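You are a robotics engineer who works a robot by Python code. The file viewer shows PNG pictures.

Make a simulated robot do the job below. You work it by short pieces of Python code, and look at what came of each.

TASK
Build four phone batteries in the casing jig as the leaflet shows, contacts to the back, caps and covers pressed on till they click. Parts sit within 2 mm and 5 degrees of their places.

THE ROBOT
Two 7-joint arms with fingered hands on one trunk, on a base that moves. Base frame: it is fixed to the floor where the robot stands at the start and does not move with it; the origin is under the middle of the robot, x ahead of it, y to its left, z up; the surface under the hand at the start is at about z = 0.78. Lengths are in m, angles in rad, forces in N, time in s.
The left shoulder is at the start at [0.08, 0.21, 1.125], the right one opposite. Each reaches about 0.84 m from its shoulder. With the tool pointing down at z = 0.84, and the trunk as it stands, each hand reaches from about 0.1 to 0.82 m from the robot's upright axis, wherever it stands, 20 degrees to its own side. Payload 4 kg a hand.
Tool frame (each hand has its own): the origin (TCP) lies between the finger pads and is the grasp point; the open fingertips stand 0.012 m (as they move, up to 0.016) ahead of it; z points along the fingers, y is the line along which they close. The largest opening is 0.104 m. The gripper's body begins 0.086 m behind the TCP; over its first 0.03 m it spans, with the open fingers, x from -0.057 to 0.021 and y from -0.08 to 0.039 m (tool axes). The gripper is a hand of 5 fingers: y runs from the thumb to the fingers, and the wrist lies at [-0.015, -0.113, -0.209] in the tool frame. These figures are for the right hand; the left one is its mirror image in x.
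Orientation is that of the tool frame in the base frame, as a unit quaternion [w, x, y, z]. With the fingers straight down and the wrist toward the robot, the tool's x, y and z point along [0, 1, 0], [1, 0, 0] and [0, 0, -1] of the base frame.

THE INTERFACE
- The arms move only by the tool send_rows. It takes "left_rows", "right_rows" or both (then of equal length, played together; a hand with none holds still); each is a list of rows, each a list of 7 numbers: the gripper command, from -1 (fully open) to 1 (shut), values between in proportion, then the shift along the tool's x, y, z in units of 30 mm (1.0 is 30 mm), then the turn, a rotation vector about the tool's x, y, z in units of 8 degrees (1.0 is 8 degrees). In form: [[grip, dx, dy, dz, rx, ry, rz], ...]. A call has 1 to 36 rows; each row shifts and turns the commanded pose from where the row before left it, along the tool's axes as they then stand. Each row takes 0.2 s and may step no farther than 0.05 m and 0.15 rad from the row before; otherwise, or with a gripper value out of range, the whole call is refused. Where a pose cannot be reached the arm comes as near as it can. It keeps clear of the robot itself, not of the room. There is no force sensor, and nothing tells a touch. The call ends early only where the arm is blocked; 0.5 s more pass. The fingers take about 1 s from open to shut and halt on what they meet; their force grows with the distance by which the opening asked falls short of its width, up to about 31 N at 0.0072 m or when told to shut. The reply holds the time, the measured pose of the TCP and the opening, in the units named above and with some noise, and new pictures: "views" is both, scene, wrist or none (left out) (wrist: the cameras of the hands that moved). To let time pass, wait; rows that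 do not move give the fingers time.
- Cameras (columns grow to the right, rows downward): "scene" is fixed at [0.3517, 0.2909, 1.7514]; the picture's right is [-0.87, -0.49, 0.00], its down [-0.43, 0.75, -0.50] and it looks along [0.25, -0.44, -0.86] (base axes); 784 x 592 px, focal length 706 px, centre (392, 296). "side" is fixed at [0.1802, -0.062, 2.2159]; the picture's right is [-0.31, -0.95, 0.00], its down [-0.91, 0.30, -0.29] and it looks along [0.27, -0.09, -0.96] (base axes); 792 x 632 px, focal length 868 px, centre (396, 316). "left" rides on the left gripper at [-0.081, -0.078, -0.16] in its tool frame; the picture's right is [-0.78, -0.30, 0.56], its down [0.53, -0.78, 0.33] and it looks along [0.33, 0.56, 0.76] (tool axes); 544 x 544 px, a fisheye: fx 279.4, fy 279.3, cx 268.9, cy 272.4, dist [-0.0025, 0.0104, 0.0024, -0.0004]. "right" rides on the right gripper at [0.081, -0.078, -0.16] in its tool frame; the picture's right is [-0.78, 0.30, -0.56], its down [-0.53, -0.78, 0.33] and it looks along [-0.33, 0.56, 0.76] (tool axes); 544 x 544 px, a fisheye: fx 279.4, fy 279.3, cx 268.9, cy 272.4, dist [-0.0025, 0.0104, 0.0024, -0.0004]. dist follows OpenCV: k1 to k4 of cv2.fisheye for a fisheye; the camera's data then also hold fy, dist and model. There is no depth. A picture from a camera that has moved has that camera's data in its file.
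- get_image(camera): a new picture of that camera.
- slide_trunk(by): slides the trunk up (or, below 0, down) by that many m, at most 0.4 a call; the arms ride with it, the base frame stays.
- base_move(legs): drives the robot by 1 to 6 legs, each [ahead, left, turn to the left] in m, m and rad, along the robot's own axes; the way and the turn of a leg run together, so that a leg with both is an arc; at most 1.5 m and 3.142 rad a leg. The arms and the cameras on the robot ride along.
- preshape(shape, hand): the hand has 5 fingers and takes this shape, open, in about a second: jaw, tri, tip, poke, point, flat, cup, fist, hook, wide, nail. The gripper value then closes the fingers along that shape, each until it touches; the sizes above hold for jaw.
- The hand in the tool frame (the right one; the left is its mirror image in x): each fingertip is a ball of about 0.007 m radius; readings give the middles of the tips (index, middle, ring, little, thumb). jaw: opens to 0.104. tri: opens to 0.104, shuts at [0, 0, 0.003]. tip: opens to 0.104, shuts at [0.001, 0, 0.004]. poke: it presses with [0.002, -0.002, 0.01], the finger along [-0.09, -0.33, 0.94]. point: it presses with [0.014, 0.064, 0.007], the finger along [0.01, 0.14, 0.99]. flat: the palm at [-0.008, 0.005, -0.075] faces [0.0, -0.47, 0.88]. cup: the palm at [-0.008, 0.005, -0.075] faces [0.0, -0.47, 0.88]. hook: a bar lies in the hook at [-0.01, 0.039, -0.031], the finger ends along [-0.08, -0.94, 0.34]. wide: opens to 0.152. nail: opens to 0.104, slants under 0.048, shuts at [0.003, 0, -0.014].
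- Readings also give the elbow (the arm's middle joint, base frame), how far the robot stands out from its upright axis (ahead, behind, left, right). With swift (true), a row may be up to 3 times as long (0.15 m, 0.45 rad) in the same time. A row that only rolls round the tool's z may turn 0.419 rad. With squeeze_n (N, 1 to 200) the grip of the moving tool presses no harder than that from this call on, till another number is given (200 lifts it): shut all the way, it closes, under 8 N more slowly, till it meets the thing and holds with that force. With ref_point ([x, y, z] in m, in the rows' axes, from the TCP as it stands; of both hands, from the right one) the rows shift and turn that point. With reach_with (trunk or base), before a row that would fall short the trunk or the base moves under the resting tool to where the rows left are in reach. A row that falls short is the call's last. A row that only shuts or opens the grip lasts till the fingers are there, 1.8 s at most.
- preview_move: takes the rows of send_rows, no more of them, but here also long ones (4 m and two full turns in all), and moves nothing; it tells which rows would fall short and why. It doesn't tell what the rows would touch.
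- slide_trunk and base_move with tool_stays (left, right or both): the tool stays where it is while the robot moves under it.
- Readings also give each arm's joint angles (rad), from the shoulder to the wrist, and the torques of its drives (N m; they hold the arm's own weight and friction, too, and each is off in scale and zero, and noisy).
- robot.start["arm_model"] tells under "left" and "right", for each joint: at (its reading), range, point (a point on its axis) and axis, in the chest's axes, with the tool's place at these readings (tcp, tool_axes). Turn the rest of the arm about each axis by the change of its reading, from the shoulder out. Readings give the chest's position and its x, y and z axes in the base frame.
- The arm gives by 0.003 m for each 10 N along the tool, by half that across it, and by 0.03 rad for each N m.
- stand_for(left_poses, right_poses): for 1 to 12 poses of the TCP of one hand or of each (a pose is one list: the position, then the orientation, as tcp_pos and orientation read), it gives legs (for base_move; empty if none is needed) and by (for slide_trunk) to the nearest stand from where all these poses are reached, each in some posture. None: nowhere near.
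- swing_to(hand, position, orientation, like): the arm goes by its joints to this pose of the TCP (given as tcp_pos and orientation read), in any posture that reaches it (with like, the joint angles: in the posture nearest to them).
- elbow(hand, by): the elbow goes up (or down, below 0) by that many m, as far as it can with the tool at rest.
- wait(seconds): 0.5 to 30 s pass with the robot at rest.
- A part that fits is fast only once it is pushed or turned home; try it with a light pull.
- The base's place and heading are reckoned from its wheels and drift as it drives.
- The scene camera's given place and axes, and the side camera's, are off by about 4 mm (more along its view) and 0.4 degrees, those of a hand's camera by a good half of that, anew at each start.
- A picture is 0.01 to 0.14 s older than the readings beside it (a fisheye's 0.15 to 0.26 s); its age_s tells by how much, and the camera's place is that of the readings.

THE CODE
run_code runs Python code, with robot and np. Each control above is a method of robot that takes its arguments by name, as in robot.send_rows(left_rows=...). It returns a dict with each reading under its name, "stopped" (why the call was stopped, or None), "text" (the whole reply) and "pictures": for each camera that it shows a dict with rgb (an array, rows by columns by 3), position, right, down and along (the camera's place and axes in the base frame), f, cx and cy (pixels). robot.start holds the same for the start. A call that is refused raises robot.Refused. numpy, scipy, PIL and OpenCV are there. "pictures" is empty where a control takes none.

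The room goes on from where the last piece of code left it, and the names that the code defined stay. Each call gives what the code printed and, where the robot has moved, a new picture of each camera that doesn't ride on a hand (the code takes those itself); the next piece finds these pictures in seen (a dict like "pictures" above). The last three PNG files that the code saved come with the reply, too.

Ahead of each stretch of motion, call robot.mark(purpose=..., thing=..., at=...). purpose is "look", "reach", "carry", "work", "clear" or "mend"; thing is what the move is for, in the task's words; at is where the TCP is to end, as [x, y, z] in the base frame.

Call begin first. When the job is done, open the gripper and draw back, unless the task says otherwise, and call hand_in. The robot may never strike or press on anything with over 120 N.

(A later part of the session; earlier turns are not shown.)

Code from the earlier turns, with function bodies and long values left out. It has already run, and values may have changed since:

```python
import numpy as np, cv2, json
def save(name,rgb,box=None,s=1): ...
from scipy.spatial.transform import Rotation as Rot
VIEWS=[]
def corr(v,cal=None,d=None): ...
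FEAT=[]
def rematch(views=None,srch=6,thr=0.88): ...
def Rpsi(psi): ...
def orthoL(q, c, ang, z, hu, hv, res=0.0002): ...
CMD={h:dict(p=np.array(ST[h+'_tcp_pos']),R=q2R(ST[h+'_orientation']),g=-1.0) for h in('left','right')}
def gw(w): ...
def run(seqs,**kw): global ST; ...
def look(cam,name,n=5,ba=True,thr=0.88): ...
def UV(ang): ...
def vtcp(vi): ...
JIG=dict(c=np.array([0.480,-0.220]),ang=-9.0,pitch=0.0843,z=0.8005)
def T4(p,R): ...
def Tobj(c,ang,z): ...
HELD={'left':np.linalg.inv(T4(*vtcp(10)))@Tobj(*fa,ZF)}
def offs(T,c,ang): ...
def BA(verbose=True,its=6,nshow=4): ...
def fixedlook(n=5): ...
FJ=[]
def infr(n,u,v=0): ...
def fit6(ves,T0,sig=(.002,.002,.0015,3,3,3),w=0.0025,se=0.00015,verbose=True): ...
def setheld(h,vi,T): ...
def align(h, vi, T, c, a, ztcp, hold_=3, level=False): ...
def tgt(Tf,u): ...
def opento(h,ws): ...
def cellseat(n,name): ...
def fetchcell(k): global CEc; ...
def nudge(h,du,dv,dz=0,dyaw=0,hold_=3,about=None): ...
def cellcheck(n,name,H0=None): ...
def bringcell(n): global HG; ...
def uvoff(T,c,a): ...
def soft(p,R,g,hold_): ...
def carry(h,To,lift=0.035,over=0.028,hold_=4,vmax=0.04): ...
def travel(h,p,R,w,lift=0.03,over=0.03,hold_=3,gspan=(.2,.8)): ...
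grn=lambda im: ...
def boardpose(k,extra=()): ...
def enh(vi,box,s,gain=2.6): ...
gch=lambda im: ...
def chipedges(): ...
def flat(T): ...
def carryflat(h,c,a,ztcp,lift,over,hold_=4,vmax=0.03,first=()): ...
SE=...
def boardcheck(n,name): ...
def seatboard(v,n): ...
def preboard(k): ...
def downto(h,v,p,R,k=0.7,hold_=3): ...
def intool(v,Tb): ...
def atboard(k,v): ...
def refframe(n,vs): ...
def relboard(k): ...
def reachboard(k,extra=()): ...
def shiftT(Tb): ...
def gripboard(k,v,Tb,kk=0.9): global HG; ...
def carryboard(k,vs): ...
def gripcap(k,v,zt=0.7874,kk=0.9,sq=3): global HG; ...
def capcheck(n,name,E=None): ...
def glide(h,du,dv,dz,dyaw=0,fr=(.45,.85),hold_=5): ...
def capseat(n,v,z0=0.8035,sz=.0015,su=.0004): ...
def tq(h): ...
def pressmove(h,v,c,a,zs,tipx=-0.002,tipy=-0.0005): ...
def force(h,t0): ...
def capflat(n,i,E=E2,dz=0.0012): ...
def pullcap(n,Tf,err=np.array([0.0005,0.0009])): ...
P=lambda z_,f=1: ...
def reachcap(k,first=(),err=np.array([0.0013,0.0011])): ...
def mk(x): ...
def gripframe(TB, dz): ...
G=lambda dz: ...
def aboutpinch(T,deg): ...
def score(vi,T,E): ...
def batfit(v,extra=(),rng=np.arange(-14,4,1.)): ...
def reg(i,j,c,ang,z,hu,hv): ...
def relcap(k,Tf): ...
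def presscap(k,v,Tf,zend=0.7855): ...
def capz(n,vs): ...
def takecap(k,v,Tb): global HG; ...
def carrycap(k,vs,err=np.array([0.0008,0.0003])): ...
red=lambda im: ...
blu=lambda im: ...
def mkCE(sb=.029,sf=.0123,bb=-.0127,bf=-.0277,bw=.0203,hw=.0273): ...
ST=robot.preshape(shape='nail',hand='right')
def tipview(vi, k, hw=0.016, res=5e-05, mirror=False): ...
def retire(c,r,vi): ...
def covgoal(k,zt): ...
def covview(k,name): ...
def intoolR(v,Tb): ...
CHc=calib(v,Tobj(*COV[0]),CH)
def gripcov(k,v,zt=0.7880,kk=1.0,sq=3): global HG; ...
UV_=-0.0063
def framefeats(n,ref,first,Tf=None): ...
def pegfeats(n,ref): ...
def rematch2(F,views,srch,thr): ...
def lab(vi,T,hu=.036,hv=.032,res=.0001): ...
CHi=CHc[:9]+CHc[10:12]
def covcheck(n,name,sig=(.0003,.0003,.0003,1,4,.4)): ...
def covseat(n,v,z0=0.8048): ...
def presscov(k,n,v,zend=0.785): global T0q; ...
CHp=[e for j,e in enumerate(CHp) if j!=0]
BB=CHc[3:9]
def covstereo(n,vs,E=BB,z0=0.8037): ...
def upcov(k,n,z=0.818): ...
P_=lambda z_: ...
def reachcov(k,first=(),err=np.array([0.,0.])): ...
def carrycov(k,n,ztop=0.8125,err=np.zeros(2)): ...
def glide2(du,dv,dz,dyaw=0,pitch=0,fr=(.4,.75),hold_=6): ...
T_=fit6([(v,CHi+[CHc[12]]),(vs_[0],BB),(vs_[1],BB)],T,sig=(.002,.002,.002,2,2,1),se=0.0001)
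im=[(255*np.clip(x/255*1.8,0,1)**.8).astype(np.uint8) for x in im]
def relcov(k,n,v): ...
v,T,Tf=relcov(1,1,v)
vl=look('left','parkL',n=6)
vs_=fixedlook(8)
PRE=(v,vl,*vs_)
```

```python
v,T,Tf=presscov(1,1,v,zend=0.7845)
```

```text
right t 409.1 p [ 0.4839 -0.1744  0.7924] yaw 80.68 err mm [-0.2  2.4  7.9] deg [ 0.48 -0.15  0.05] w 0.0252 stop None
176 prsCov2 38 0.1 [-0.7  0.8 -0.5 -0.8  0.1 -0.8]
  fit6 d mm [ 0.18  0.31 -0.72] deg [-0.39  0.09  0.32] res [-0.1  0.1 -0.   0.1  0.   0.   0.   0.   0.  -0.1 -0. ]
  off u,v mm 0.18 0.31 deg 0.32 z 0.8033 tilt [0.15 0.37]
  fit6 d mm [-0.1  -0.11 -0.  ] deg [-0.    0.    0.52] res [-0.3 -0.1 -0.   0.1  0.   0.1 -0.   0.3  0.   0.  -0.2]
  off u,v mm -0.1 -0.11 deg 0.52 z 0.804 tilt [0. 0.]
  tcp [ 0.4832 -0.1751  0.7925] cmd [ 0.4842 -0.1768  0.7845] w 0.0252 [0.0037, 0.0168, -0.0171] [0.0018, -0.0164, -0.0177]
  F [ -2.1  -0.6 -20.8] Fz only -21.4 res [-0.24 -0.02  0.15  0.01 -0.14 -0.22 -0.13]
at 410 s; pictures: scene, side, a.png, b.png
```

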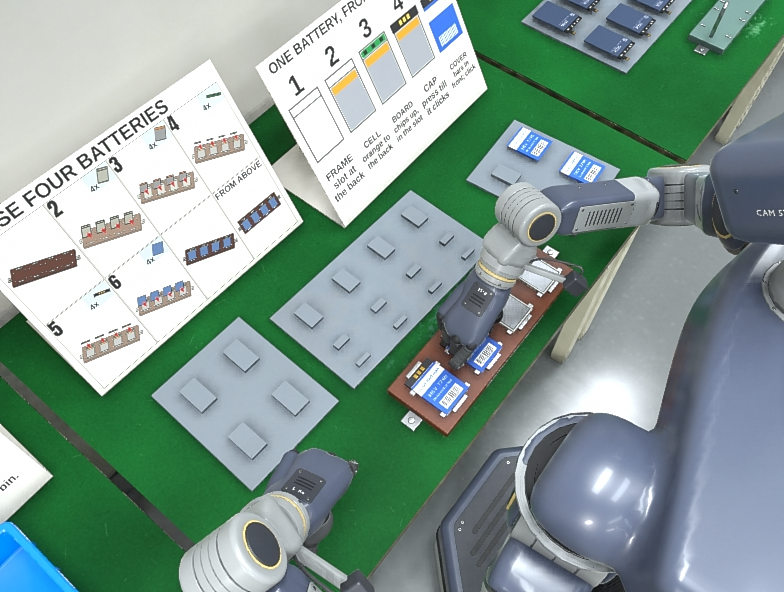

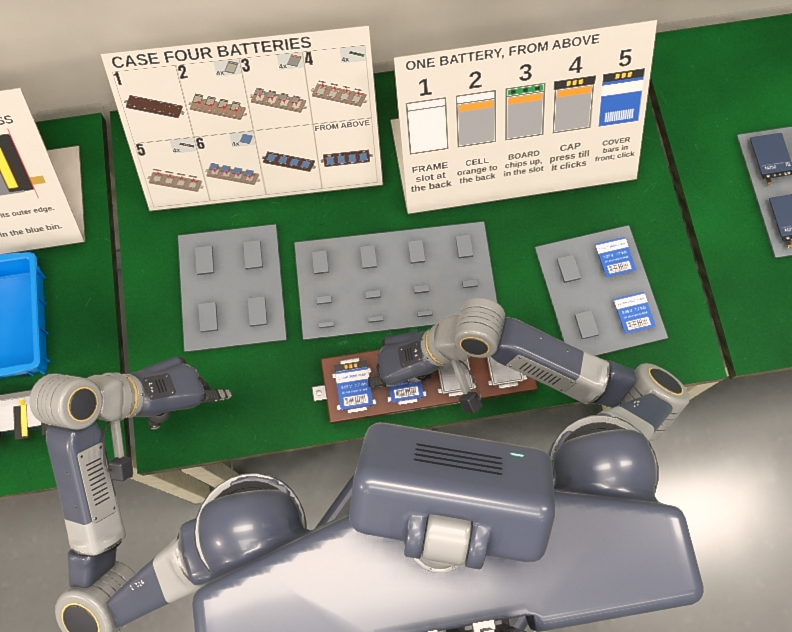

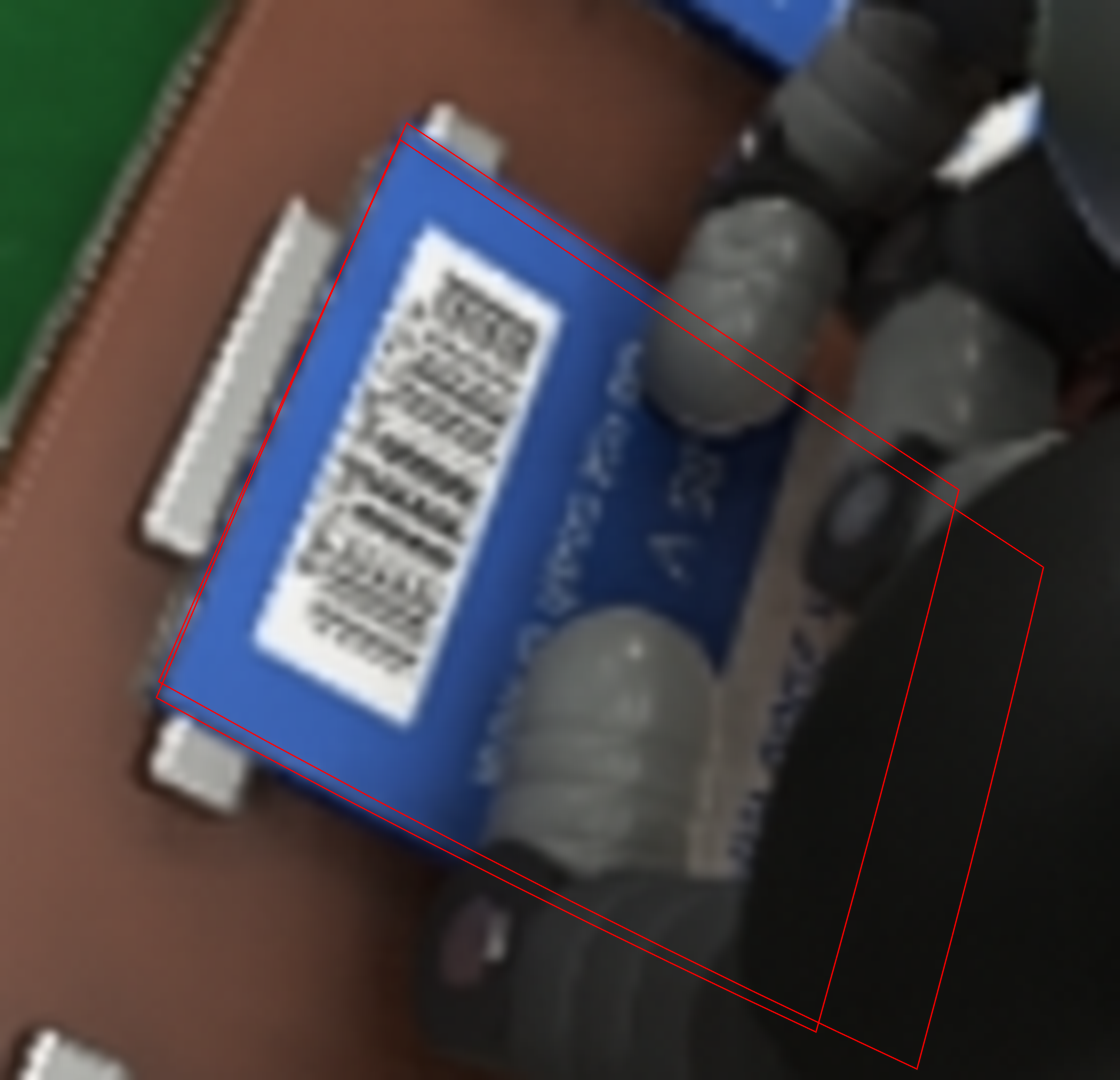

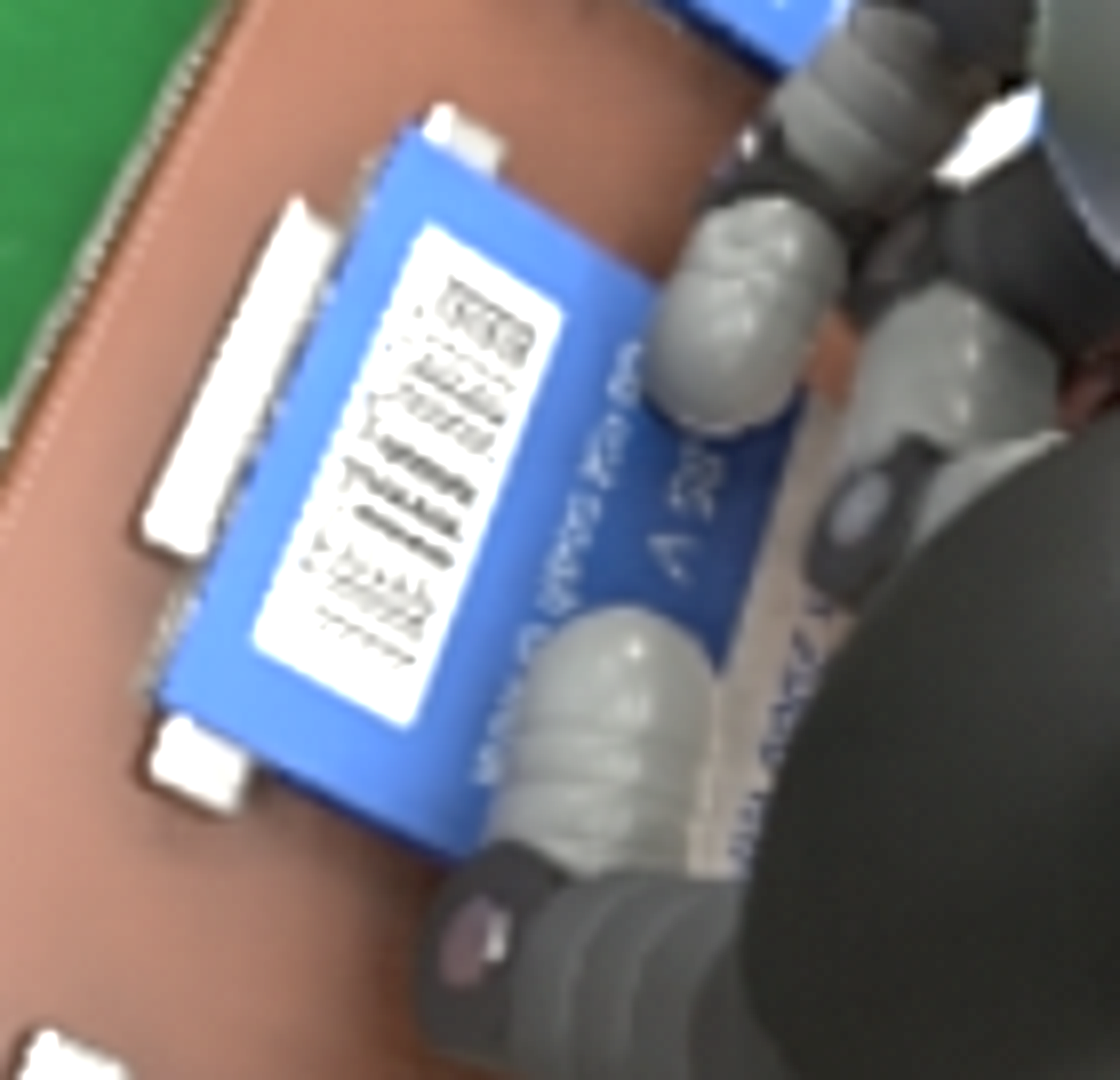

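```python
v,T=upcov(1,1)
Tf=fit6([(v,CHp)],Tobj(*infr(1,UV_)[:2],0.8040),sig=(.002,.002,.00001,.01,.01,1),se=0.0001); offs(Tf,*infr(1,UV_)[:2])
refframe(2,(165,167,168,172,v))
```

```text
right t 411.5 p [ 0.4835 -0.1763  0.8179] yaw 80.99 err mm [-0.7  0.5 -0.1] deg [-0.12  0.13  0.35] w 0.0305 stop None
177 upCov2 54 0.12 [-2.3  1.4 -1.  -0.4  1.2 -1. ]
178 parkL 134 0.08 [ 1.2  2.2  1.8 -0.3 -0.5 -0. ]
  fit6 d mm [ 0.34  0.27 -0.74] deg [0.   0.   0.25] res [-0.1  0.   0.1  0.   0.1 -0.   0.   0.   0.  -0.1 -0. ]
  off u,v mm 0.34 0.27 deg 0.25 z 0.8033 tilt [ 0. -0.]
  fit6 d mm [ 0.21 -0.01  0.15] deg [-0.   -0.    0.15] res [ 0.  -0.   0.  -0.  -0.   0.   0.8 -0.7  1.   0.   0.9 -0.2]
  off u,v mm 0.21 -0.01 deg 0.15 z 0.8038 tilt [-0.  0.]
  fit6 d mm [ 0.11 -0.05 -0.  ] deg [-0.    0.    0.41] res [-0.3 -0.1  0.   0.   0.1  0.  -0.   0.1  0.  -0.1 -0.1]
  off u,v mm 0.11 -0.05 deg 0.41 z 0.804 tilt [0. 0.]
  fit6 d mm [ 0.09  0.33 -0.08] deg [ 0.    0.   -0.13] res [-0.2 -0.2 -0.1 -0.   0.   0.   0.1  0.  -0.   0.4  0.3 -0.2 -0.2 -0.1 -0.  -0.   0.   0.   0.1  0.2  0.4  0.4 -0.2 -0.1 -0.2  0.  -0.1  0.1  0.1 -0.   0.   0.3  0.3 -0.1 -0.1 -0.1 -0.   0.   0.
  0.   0.1  0.1  0.4  0.4 -0.1 -0.1 -0.1 -0.  -0.  -0.1  0.   0.1  0.   0.4  0.3]
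2 (array([ 0.47358024, -0.26400389]), np.float64(-9.250212177952315), 0.8029)
at 415 s; pictures: scene, side, a.png
```

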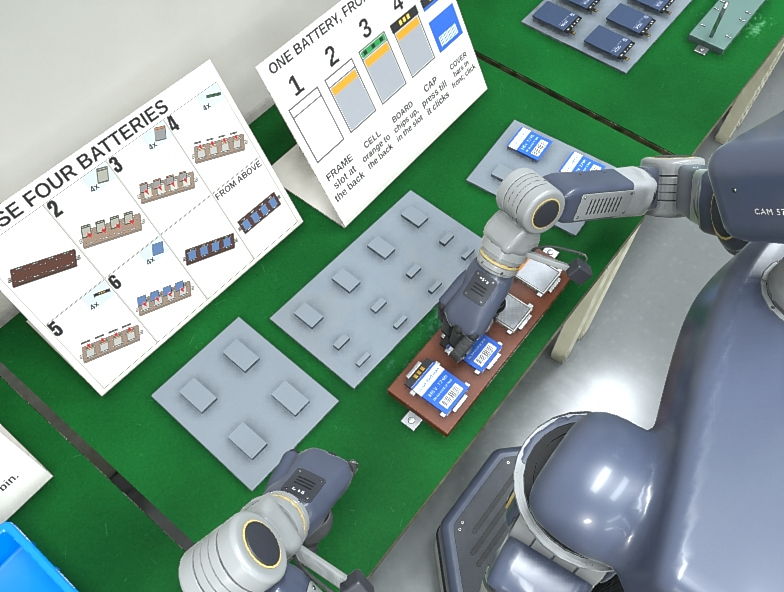

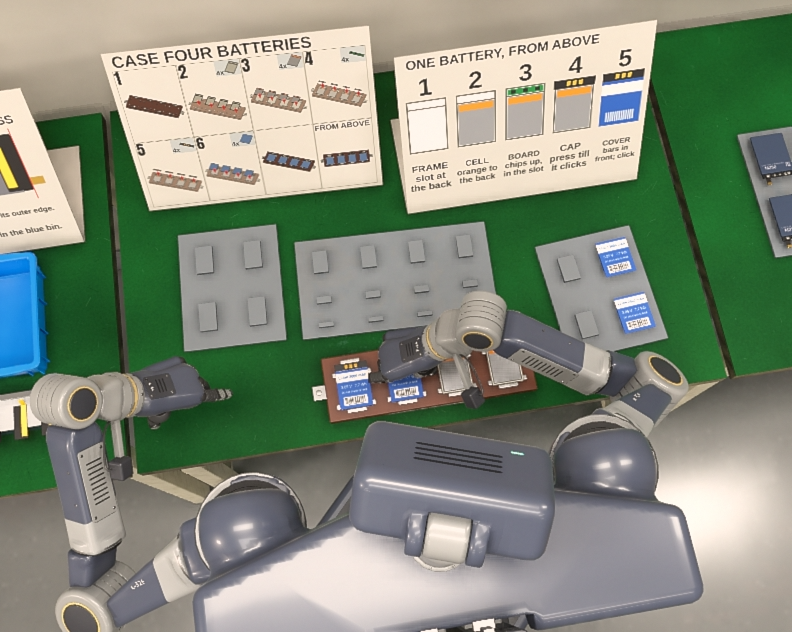

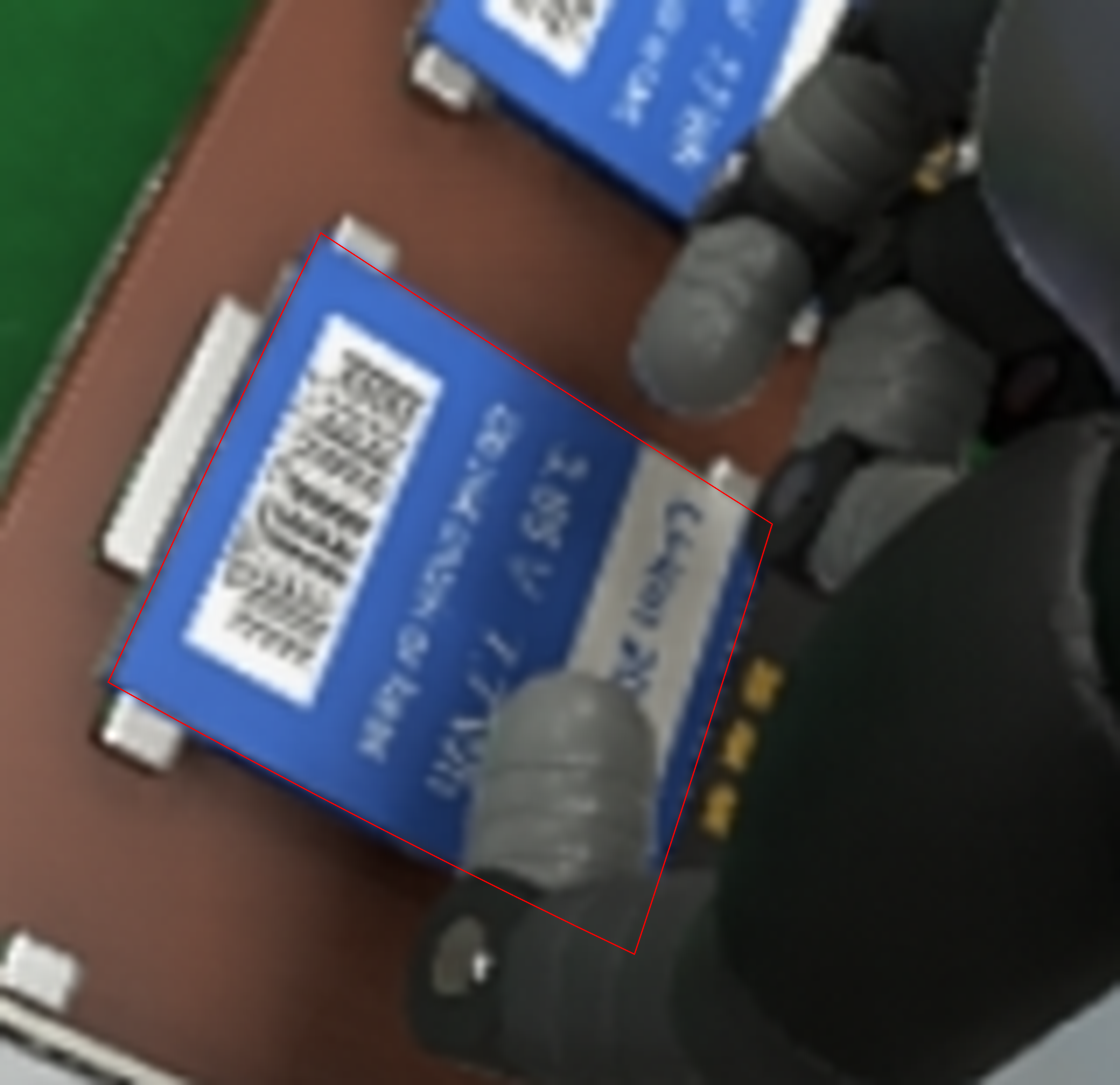

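```python
v,Tb=reachcov(2,err=np.array([0.0003,-0.0008]))
```

```text
right t 420.1 p [ 0.4711 -0.5925  0.7937] yaw 85.08 err mm [ 1.1 -1.3  0.2] deg [-0.13  0.03  0.13] w 0.0616 stop None
[1.466, 1.155, -1.449, 1.255, 1.759, -1.735, -1.829]
179 atCov3 85 0.11 [ 0.2 -0.3 -0.   0.2 -0.5 -0.6]
  fit6 d mm [0.25 0.39 0.01] deg [-0.   -0.   -0.02] res [ 0.   0.   0.   0.   0.   0.1  0.   0.   0.1 -0.  -0.1 -0.1 -0.1]
  in tool mm [-0.38  0.87 -1.64] yaw 0.11 tcp [ 0.4707 -0.5923  0.7945] w 0.0616
at 421 s; pictures: scene, side, a.png
```

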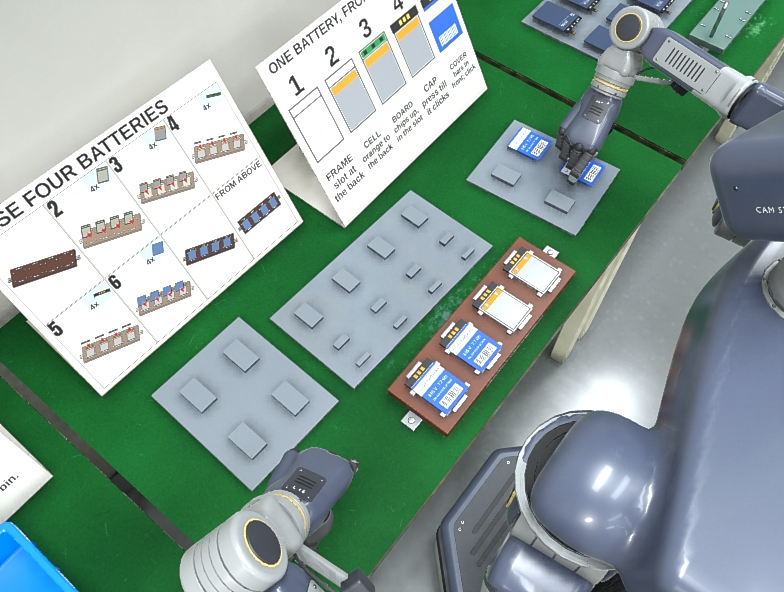

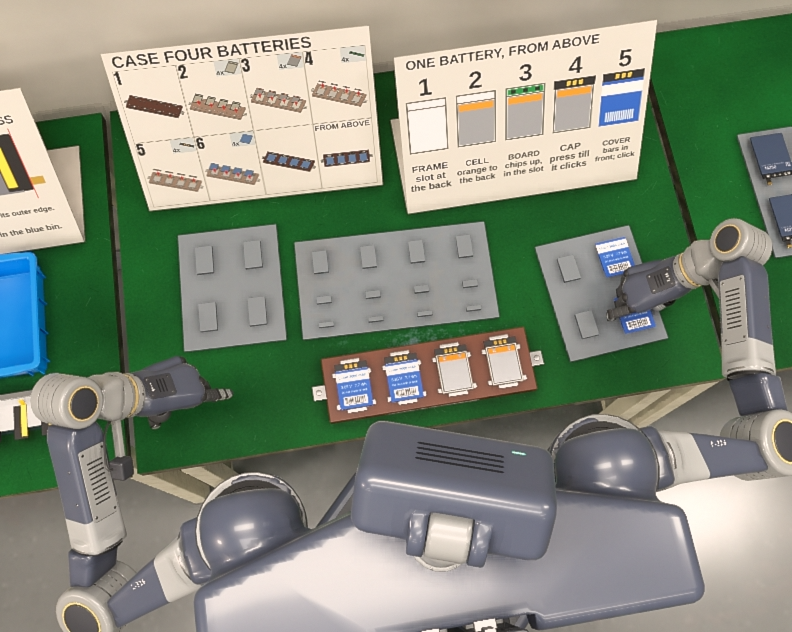

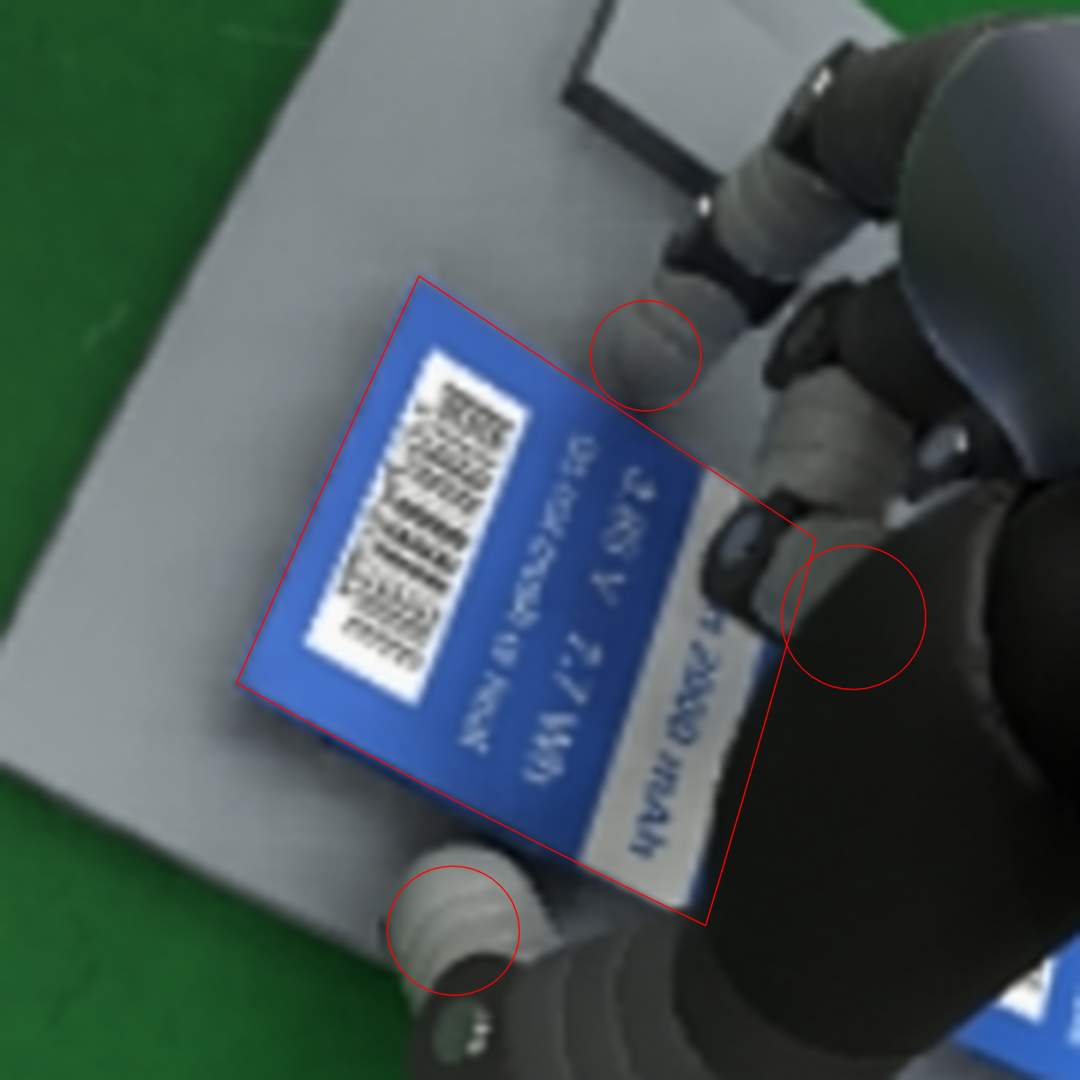

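```python
GX=0.0002
v,T=gripcov(2,v,zt=0.7890,kk=0.9)
```

```text
retired 10
d [ 0.6  0.5 -5.5] [ 0.47055262 -0.59077865  0.7882    ]
right t 425.4 p [ 0.4713 -0.5909  0.788 ] yaw 85.14 err mm [ 0.7 -0.1 -0.2] deg [-0.05  0.01  0.19] w 0.0568 stop None
180 gripCov3 83 0.11 [-0.8 -1.   0.6  0.5 -1.  -0.9]
  fit6 d mm [-0.03  0.39  0.69] deg [-0.03  0.13  0.08] res [-0.  -0.  -0.   0.   0.1  0.1 -0.   0.1 -0.  -0.  -0.1 -0.1 -0. ]
  in tool mm [-0.46 -0.33 -7.6 ] yaw 0.2 tcp [ 0.4708 -0.5907  0.7892] w 0.0568
[-0.0002, 0.0327, -0.0072] [0.0003, -0.0337, -0.0091]
at 426 s; pictures: scene, side, a.png
```

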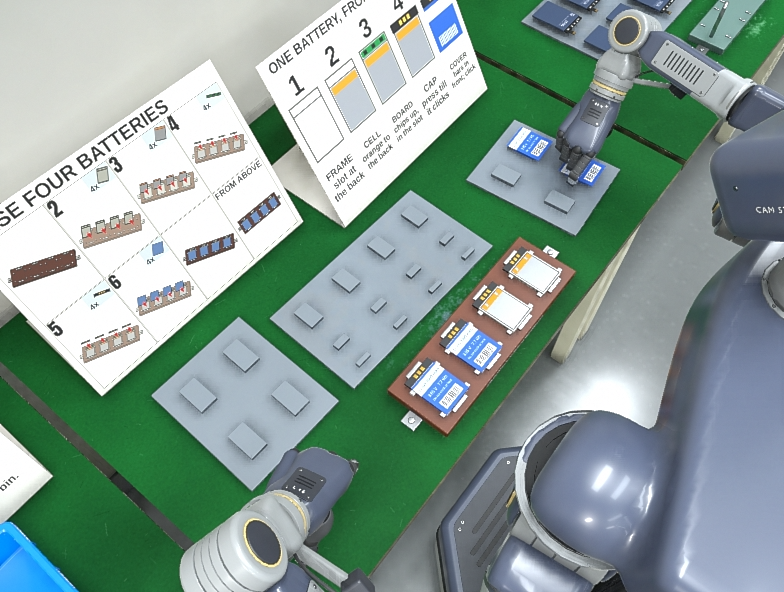

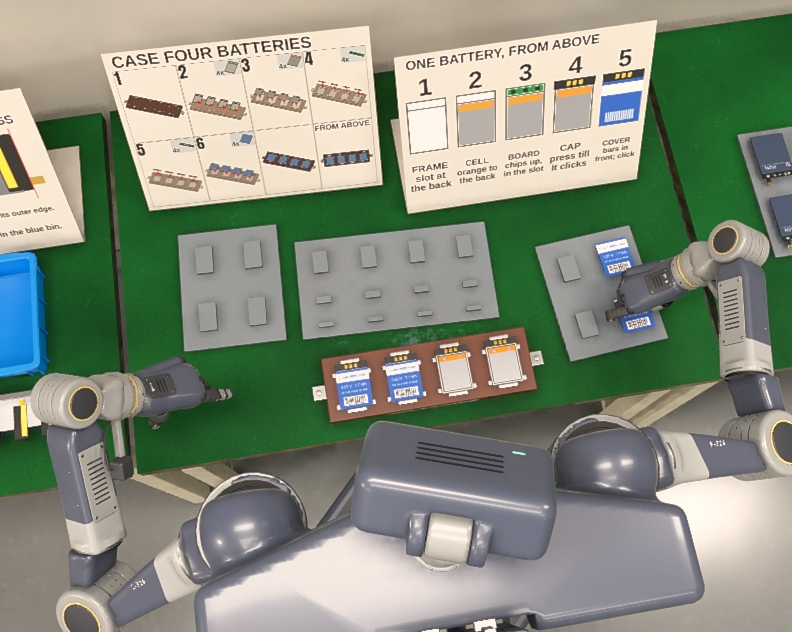

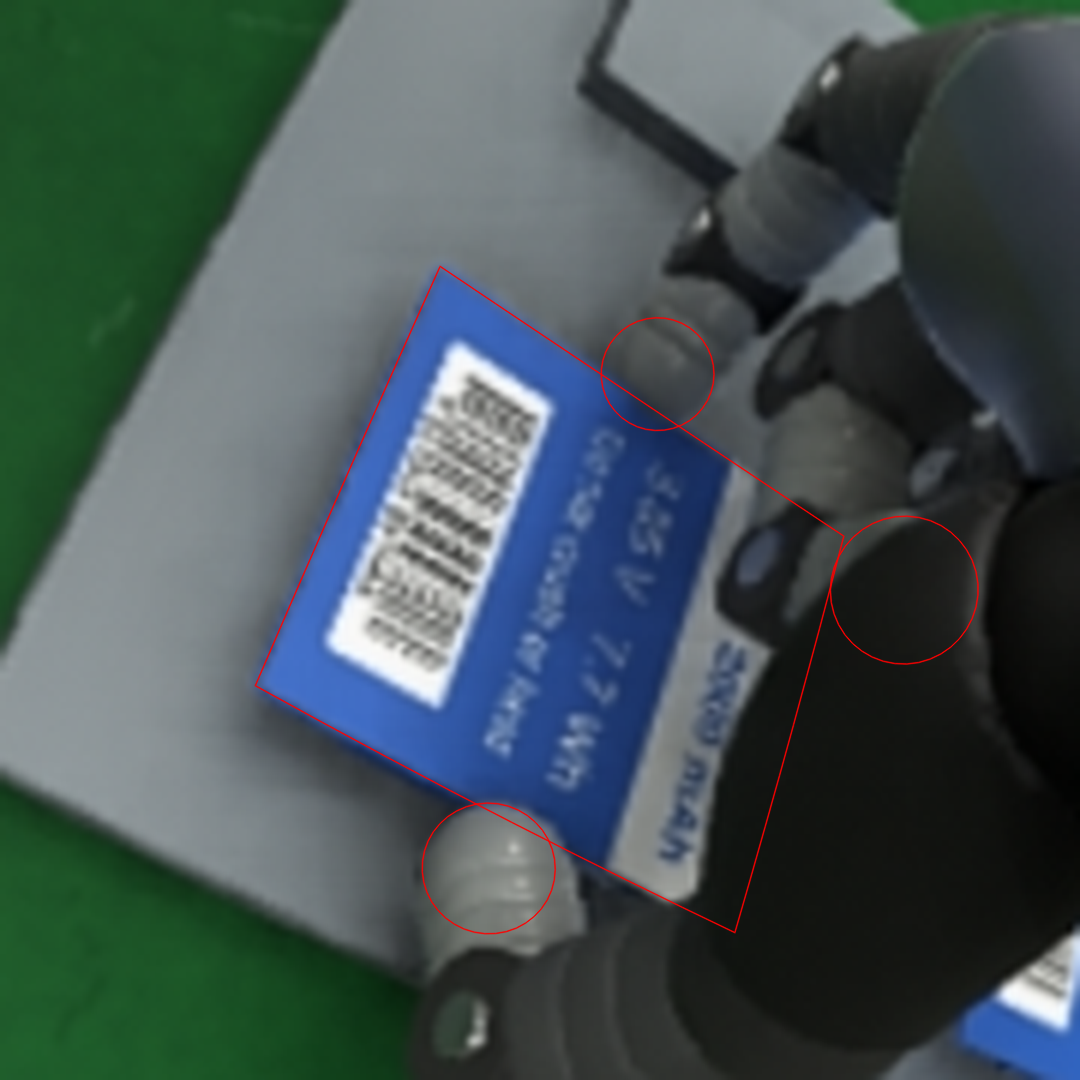

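```python
for f in FEAT:
    if f['tag']=='fr2': f['last']=len(VIEWS)-1
if carrycov(2,2,ztop=0.812,err=np.array([-0.0010,-0.0006])):
    v,T=covcheck(2,'hovN3',sig=(.0012,.0012,.0015,2,6,.6)); HG=HELD['right']=np.linalg.inv(T4(*vtcp(v)))@T
```

```text
right t 427.5 p [ 0.471  -0.5913  0.8028] yaw 85.23 err mm [ 0.4 -0.5  0.6] deg [-0.11 -0.03  0.29] w 0.0568 stop None
right t 431.9 p [ 0.4667 -0.2608  0.806 ] yaw 80.87 err mm [-1.3  1.2  1.6] deg [-0.04 -0.07  0.42] w 0.0559 stop None
181 hovN3 56 0.12 [-0.5 -0.5  0.5 -0.4  0.7  0.2]
  fit6 d mm [-0.14  0.19  0.58] deg [ 0.83  0.62 -0.41] res [-0.  -0.   0.   0.   0.1  0.1  0.1 -0.   0.  -0.1 -0.1]
  in tool mm [-0.33 -0.14 -8.18] yaw -0.21 tcp [ 0.4667 -0.2615  0.8052] w 0.0559
  off u,v mm -0.62 1.26 deg -0.12 z 0.8134 tilt [ 0.52 -0.94]
  cmd [ 0.468  -0.262   0.8044]
  rim [-1.2, 0.2, 0.05]
  fit6 d mm [ 0.21  0.07 -0.02] deg [0.   0.   0.04] res [-0.2 -0.1 -0.1 -0.  -0.  -0.   0.   0.   0.   0.3  0.3]
at 433 s; pictures: scene, side, a.png, b.png
```

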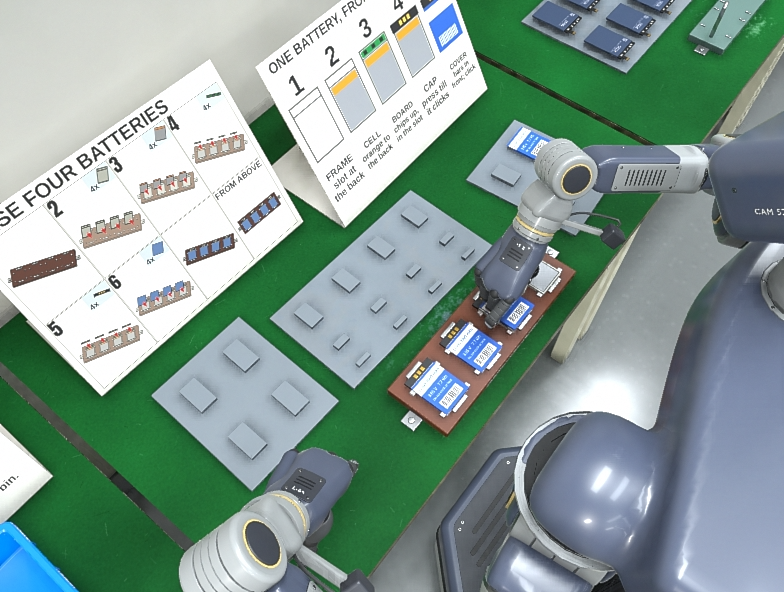

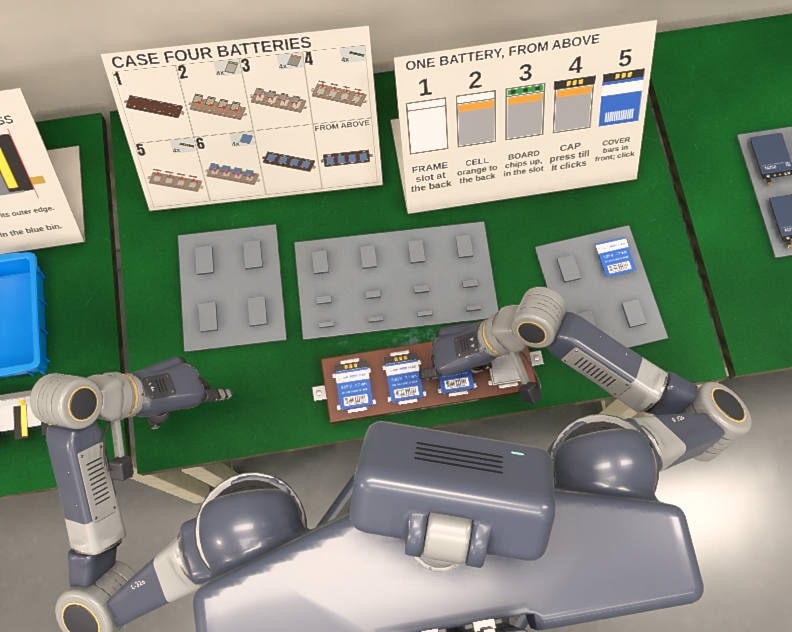

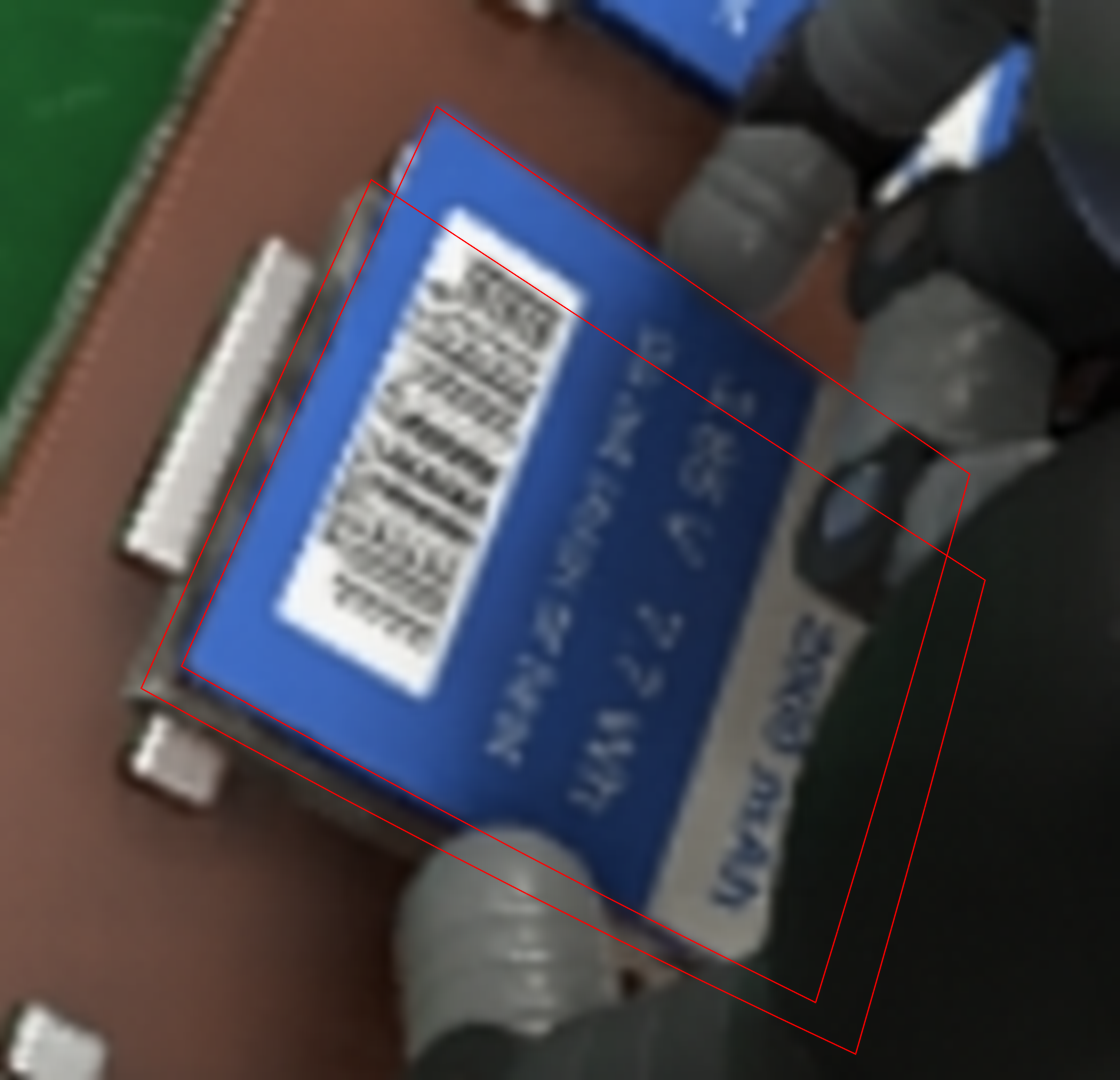

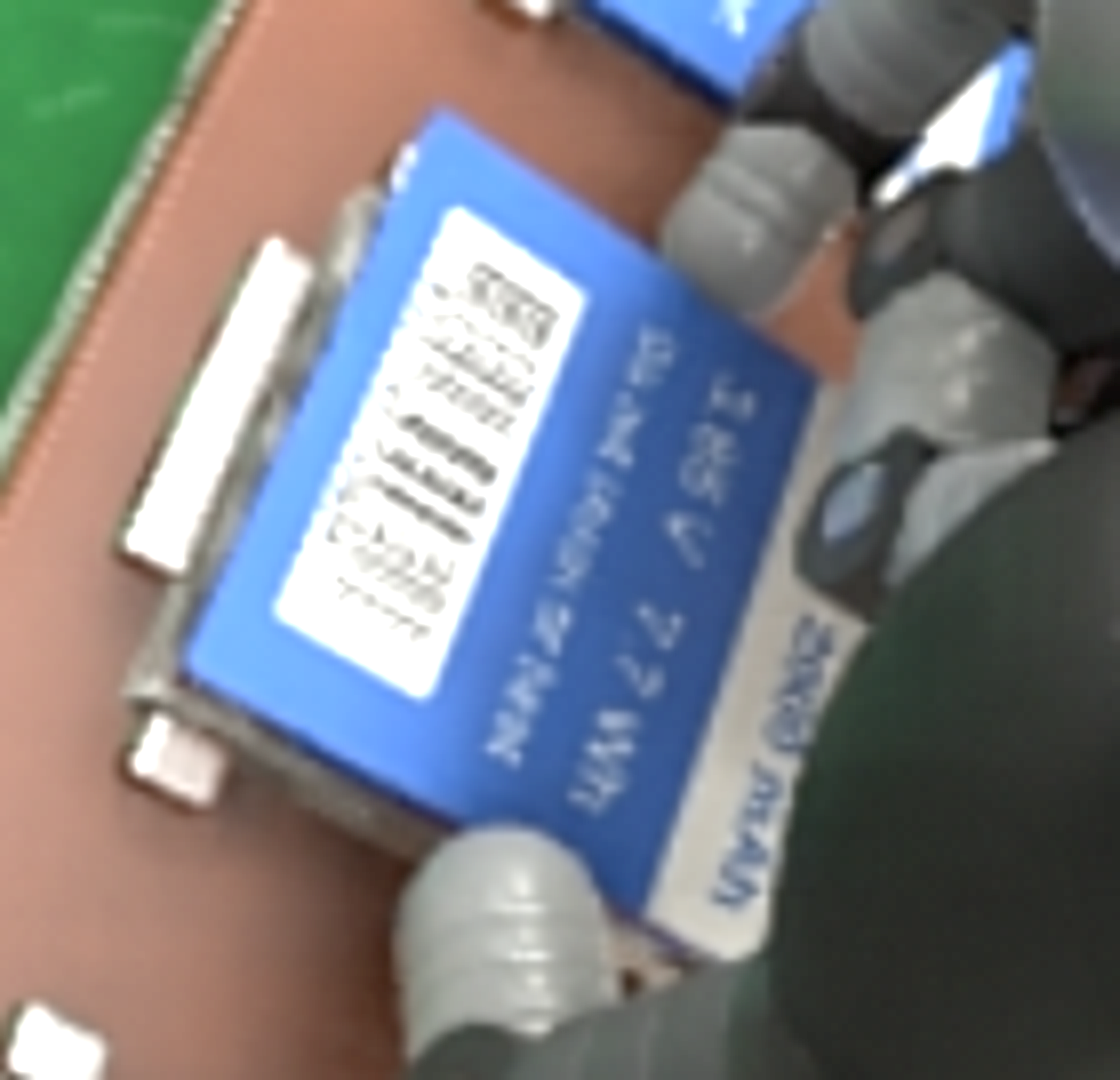

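```python
glide2(0.0002,-0.0004,-0.0047,0,0,fr=(.4,.75),hold_=6)
v,T=covcheck(2,'lowN3',sig=(.0005,.0005,.0005,2,4,.5)); HG=HELD['right']=np.linalg.inv(T4(*vtcp(v)))@T
```

```text
right t 436.3 p [ 0.4659 -0.2618  0.8003] yaw 80.91 err mm [-2.2  0.7  0.6] deg [0.06 0.08 0.46] w 0.0548 stop None
182 lowN3 55 0.1 [-2.   1.  -0.5 -0.1  0.2 -0.7]
  fit6 d mm [ 0.55 -0.28  0.43] deg [ 0.42 -0.26  0.73] res [ 0.  -0.   0.  -0.   0.1  0.   0.   0.  -0.  -0.  -0.2]
  in tool mm [-0.88 -0.43 -8.6 ] yaw 0.51 tcp [ 0.4659 -0.2626  0.8007] w 0.0548
  off u,v mm -0.65 -0.27 deg 0.61 z 0.8093 tilt [ 0.23 -1.35]
  cmd [ 0.4681 -0.2624  0.7997]
  rim [1.15, 1.15, 0.0]
  fit6 d mm [ 0.25  0.06 -0.02] deg [ 0.  0. -0.] res [-0.2 -0.1 -0.1 -0.  -0.1 -0.   0.   0.1  0.   0.3  0.2]
at 437 s; pictures: scene, side, a.png, b.png
```

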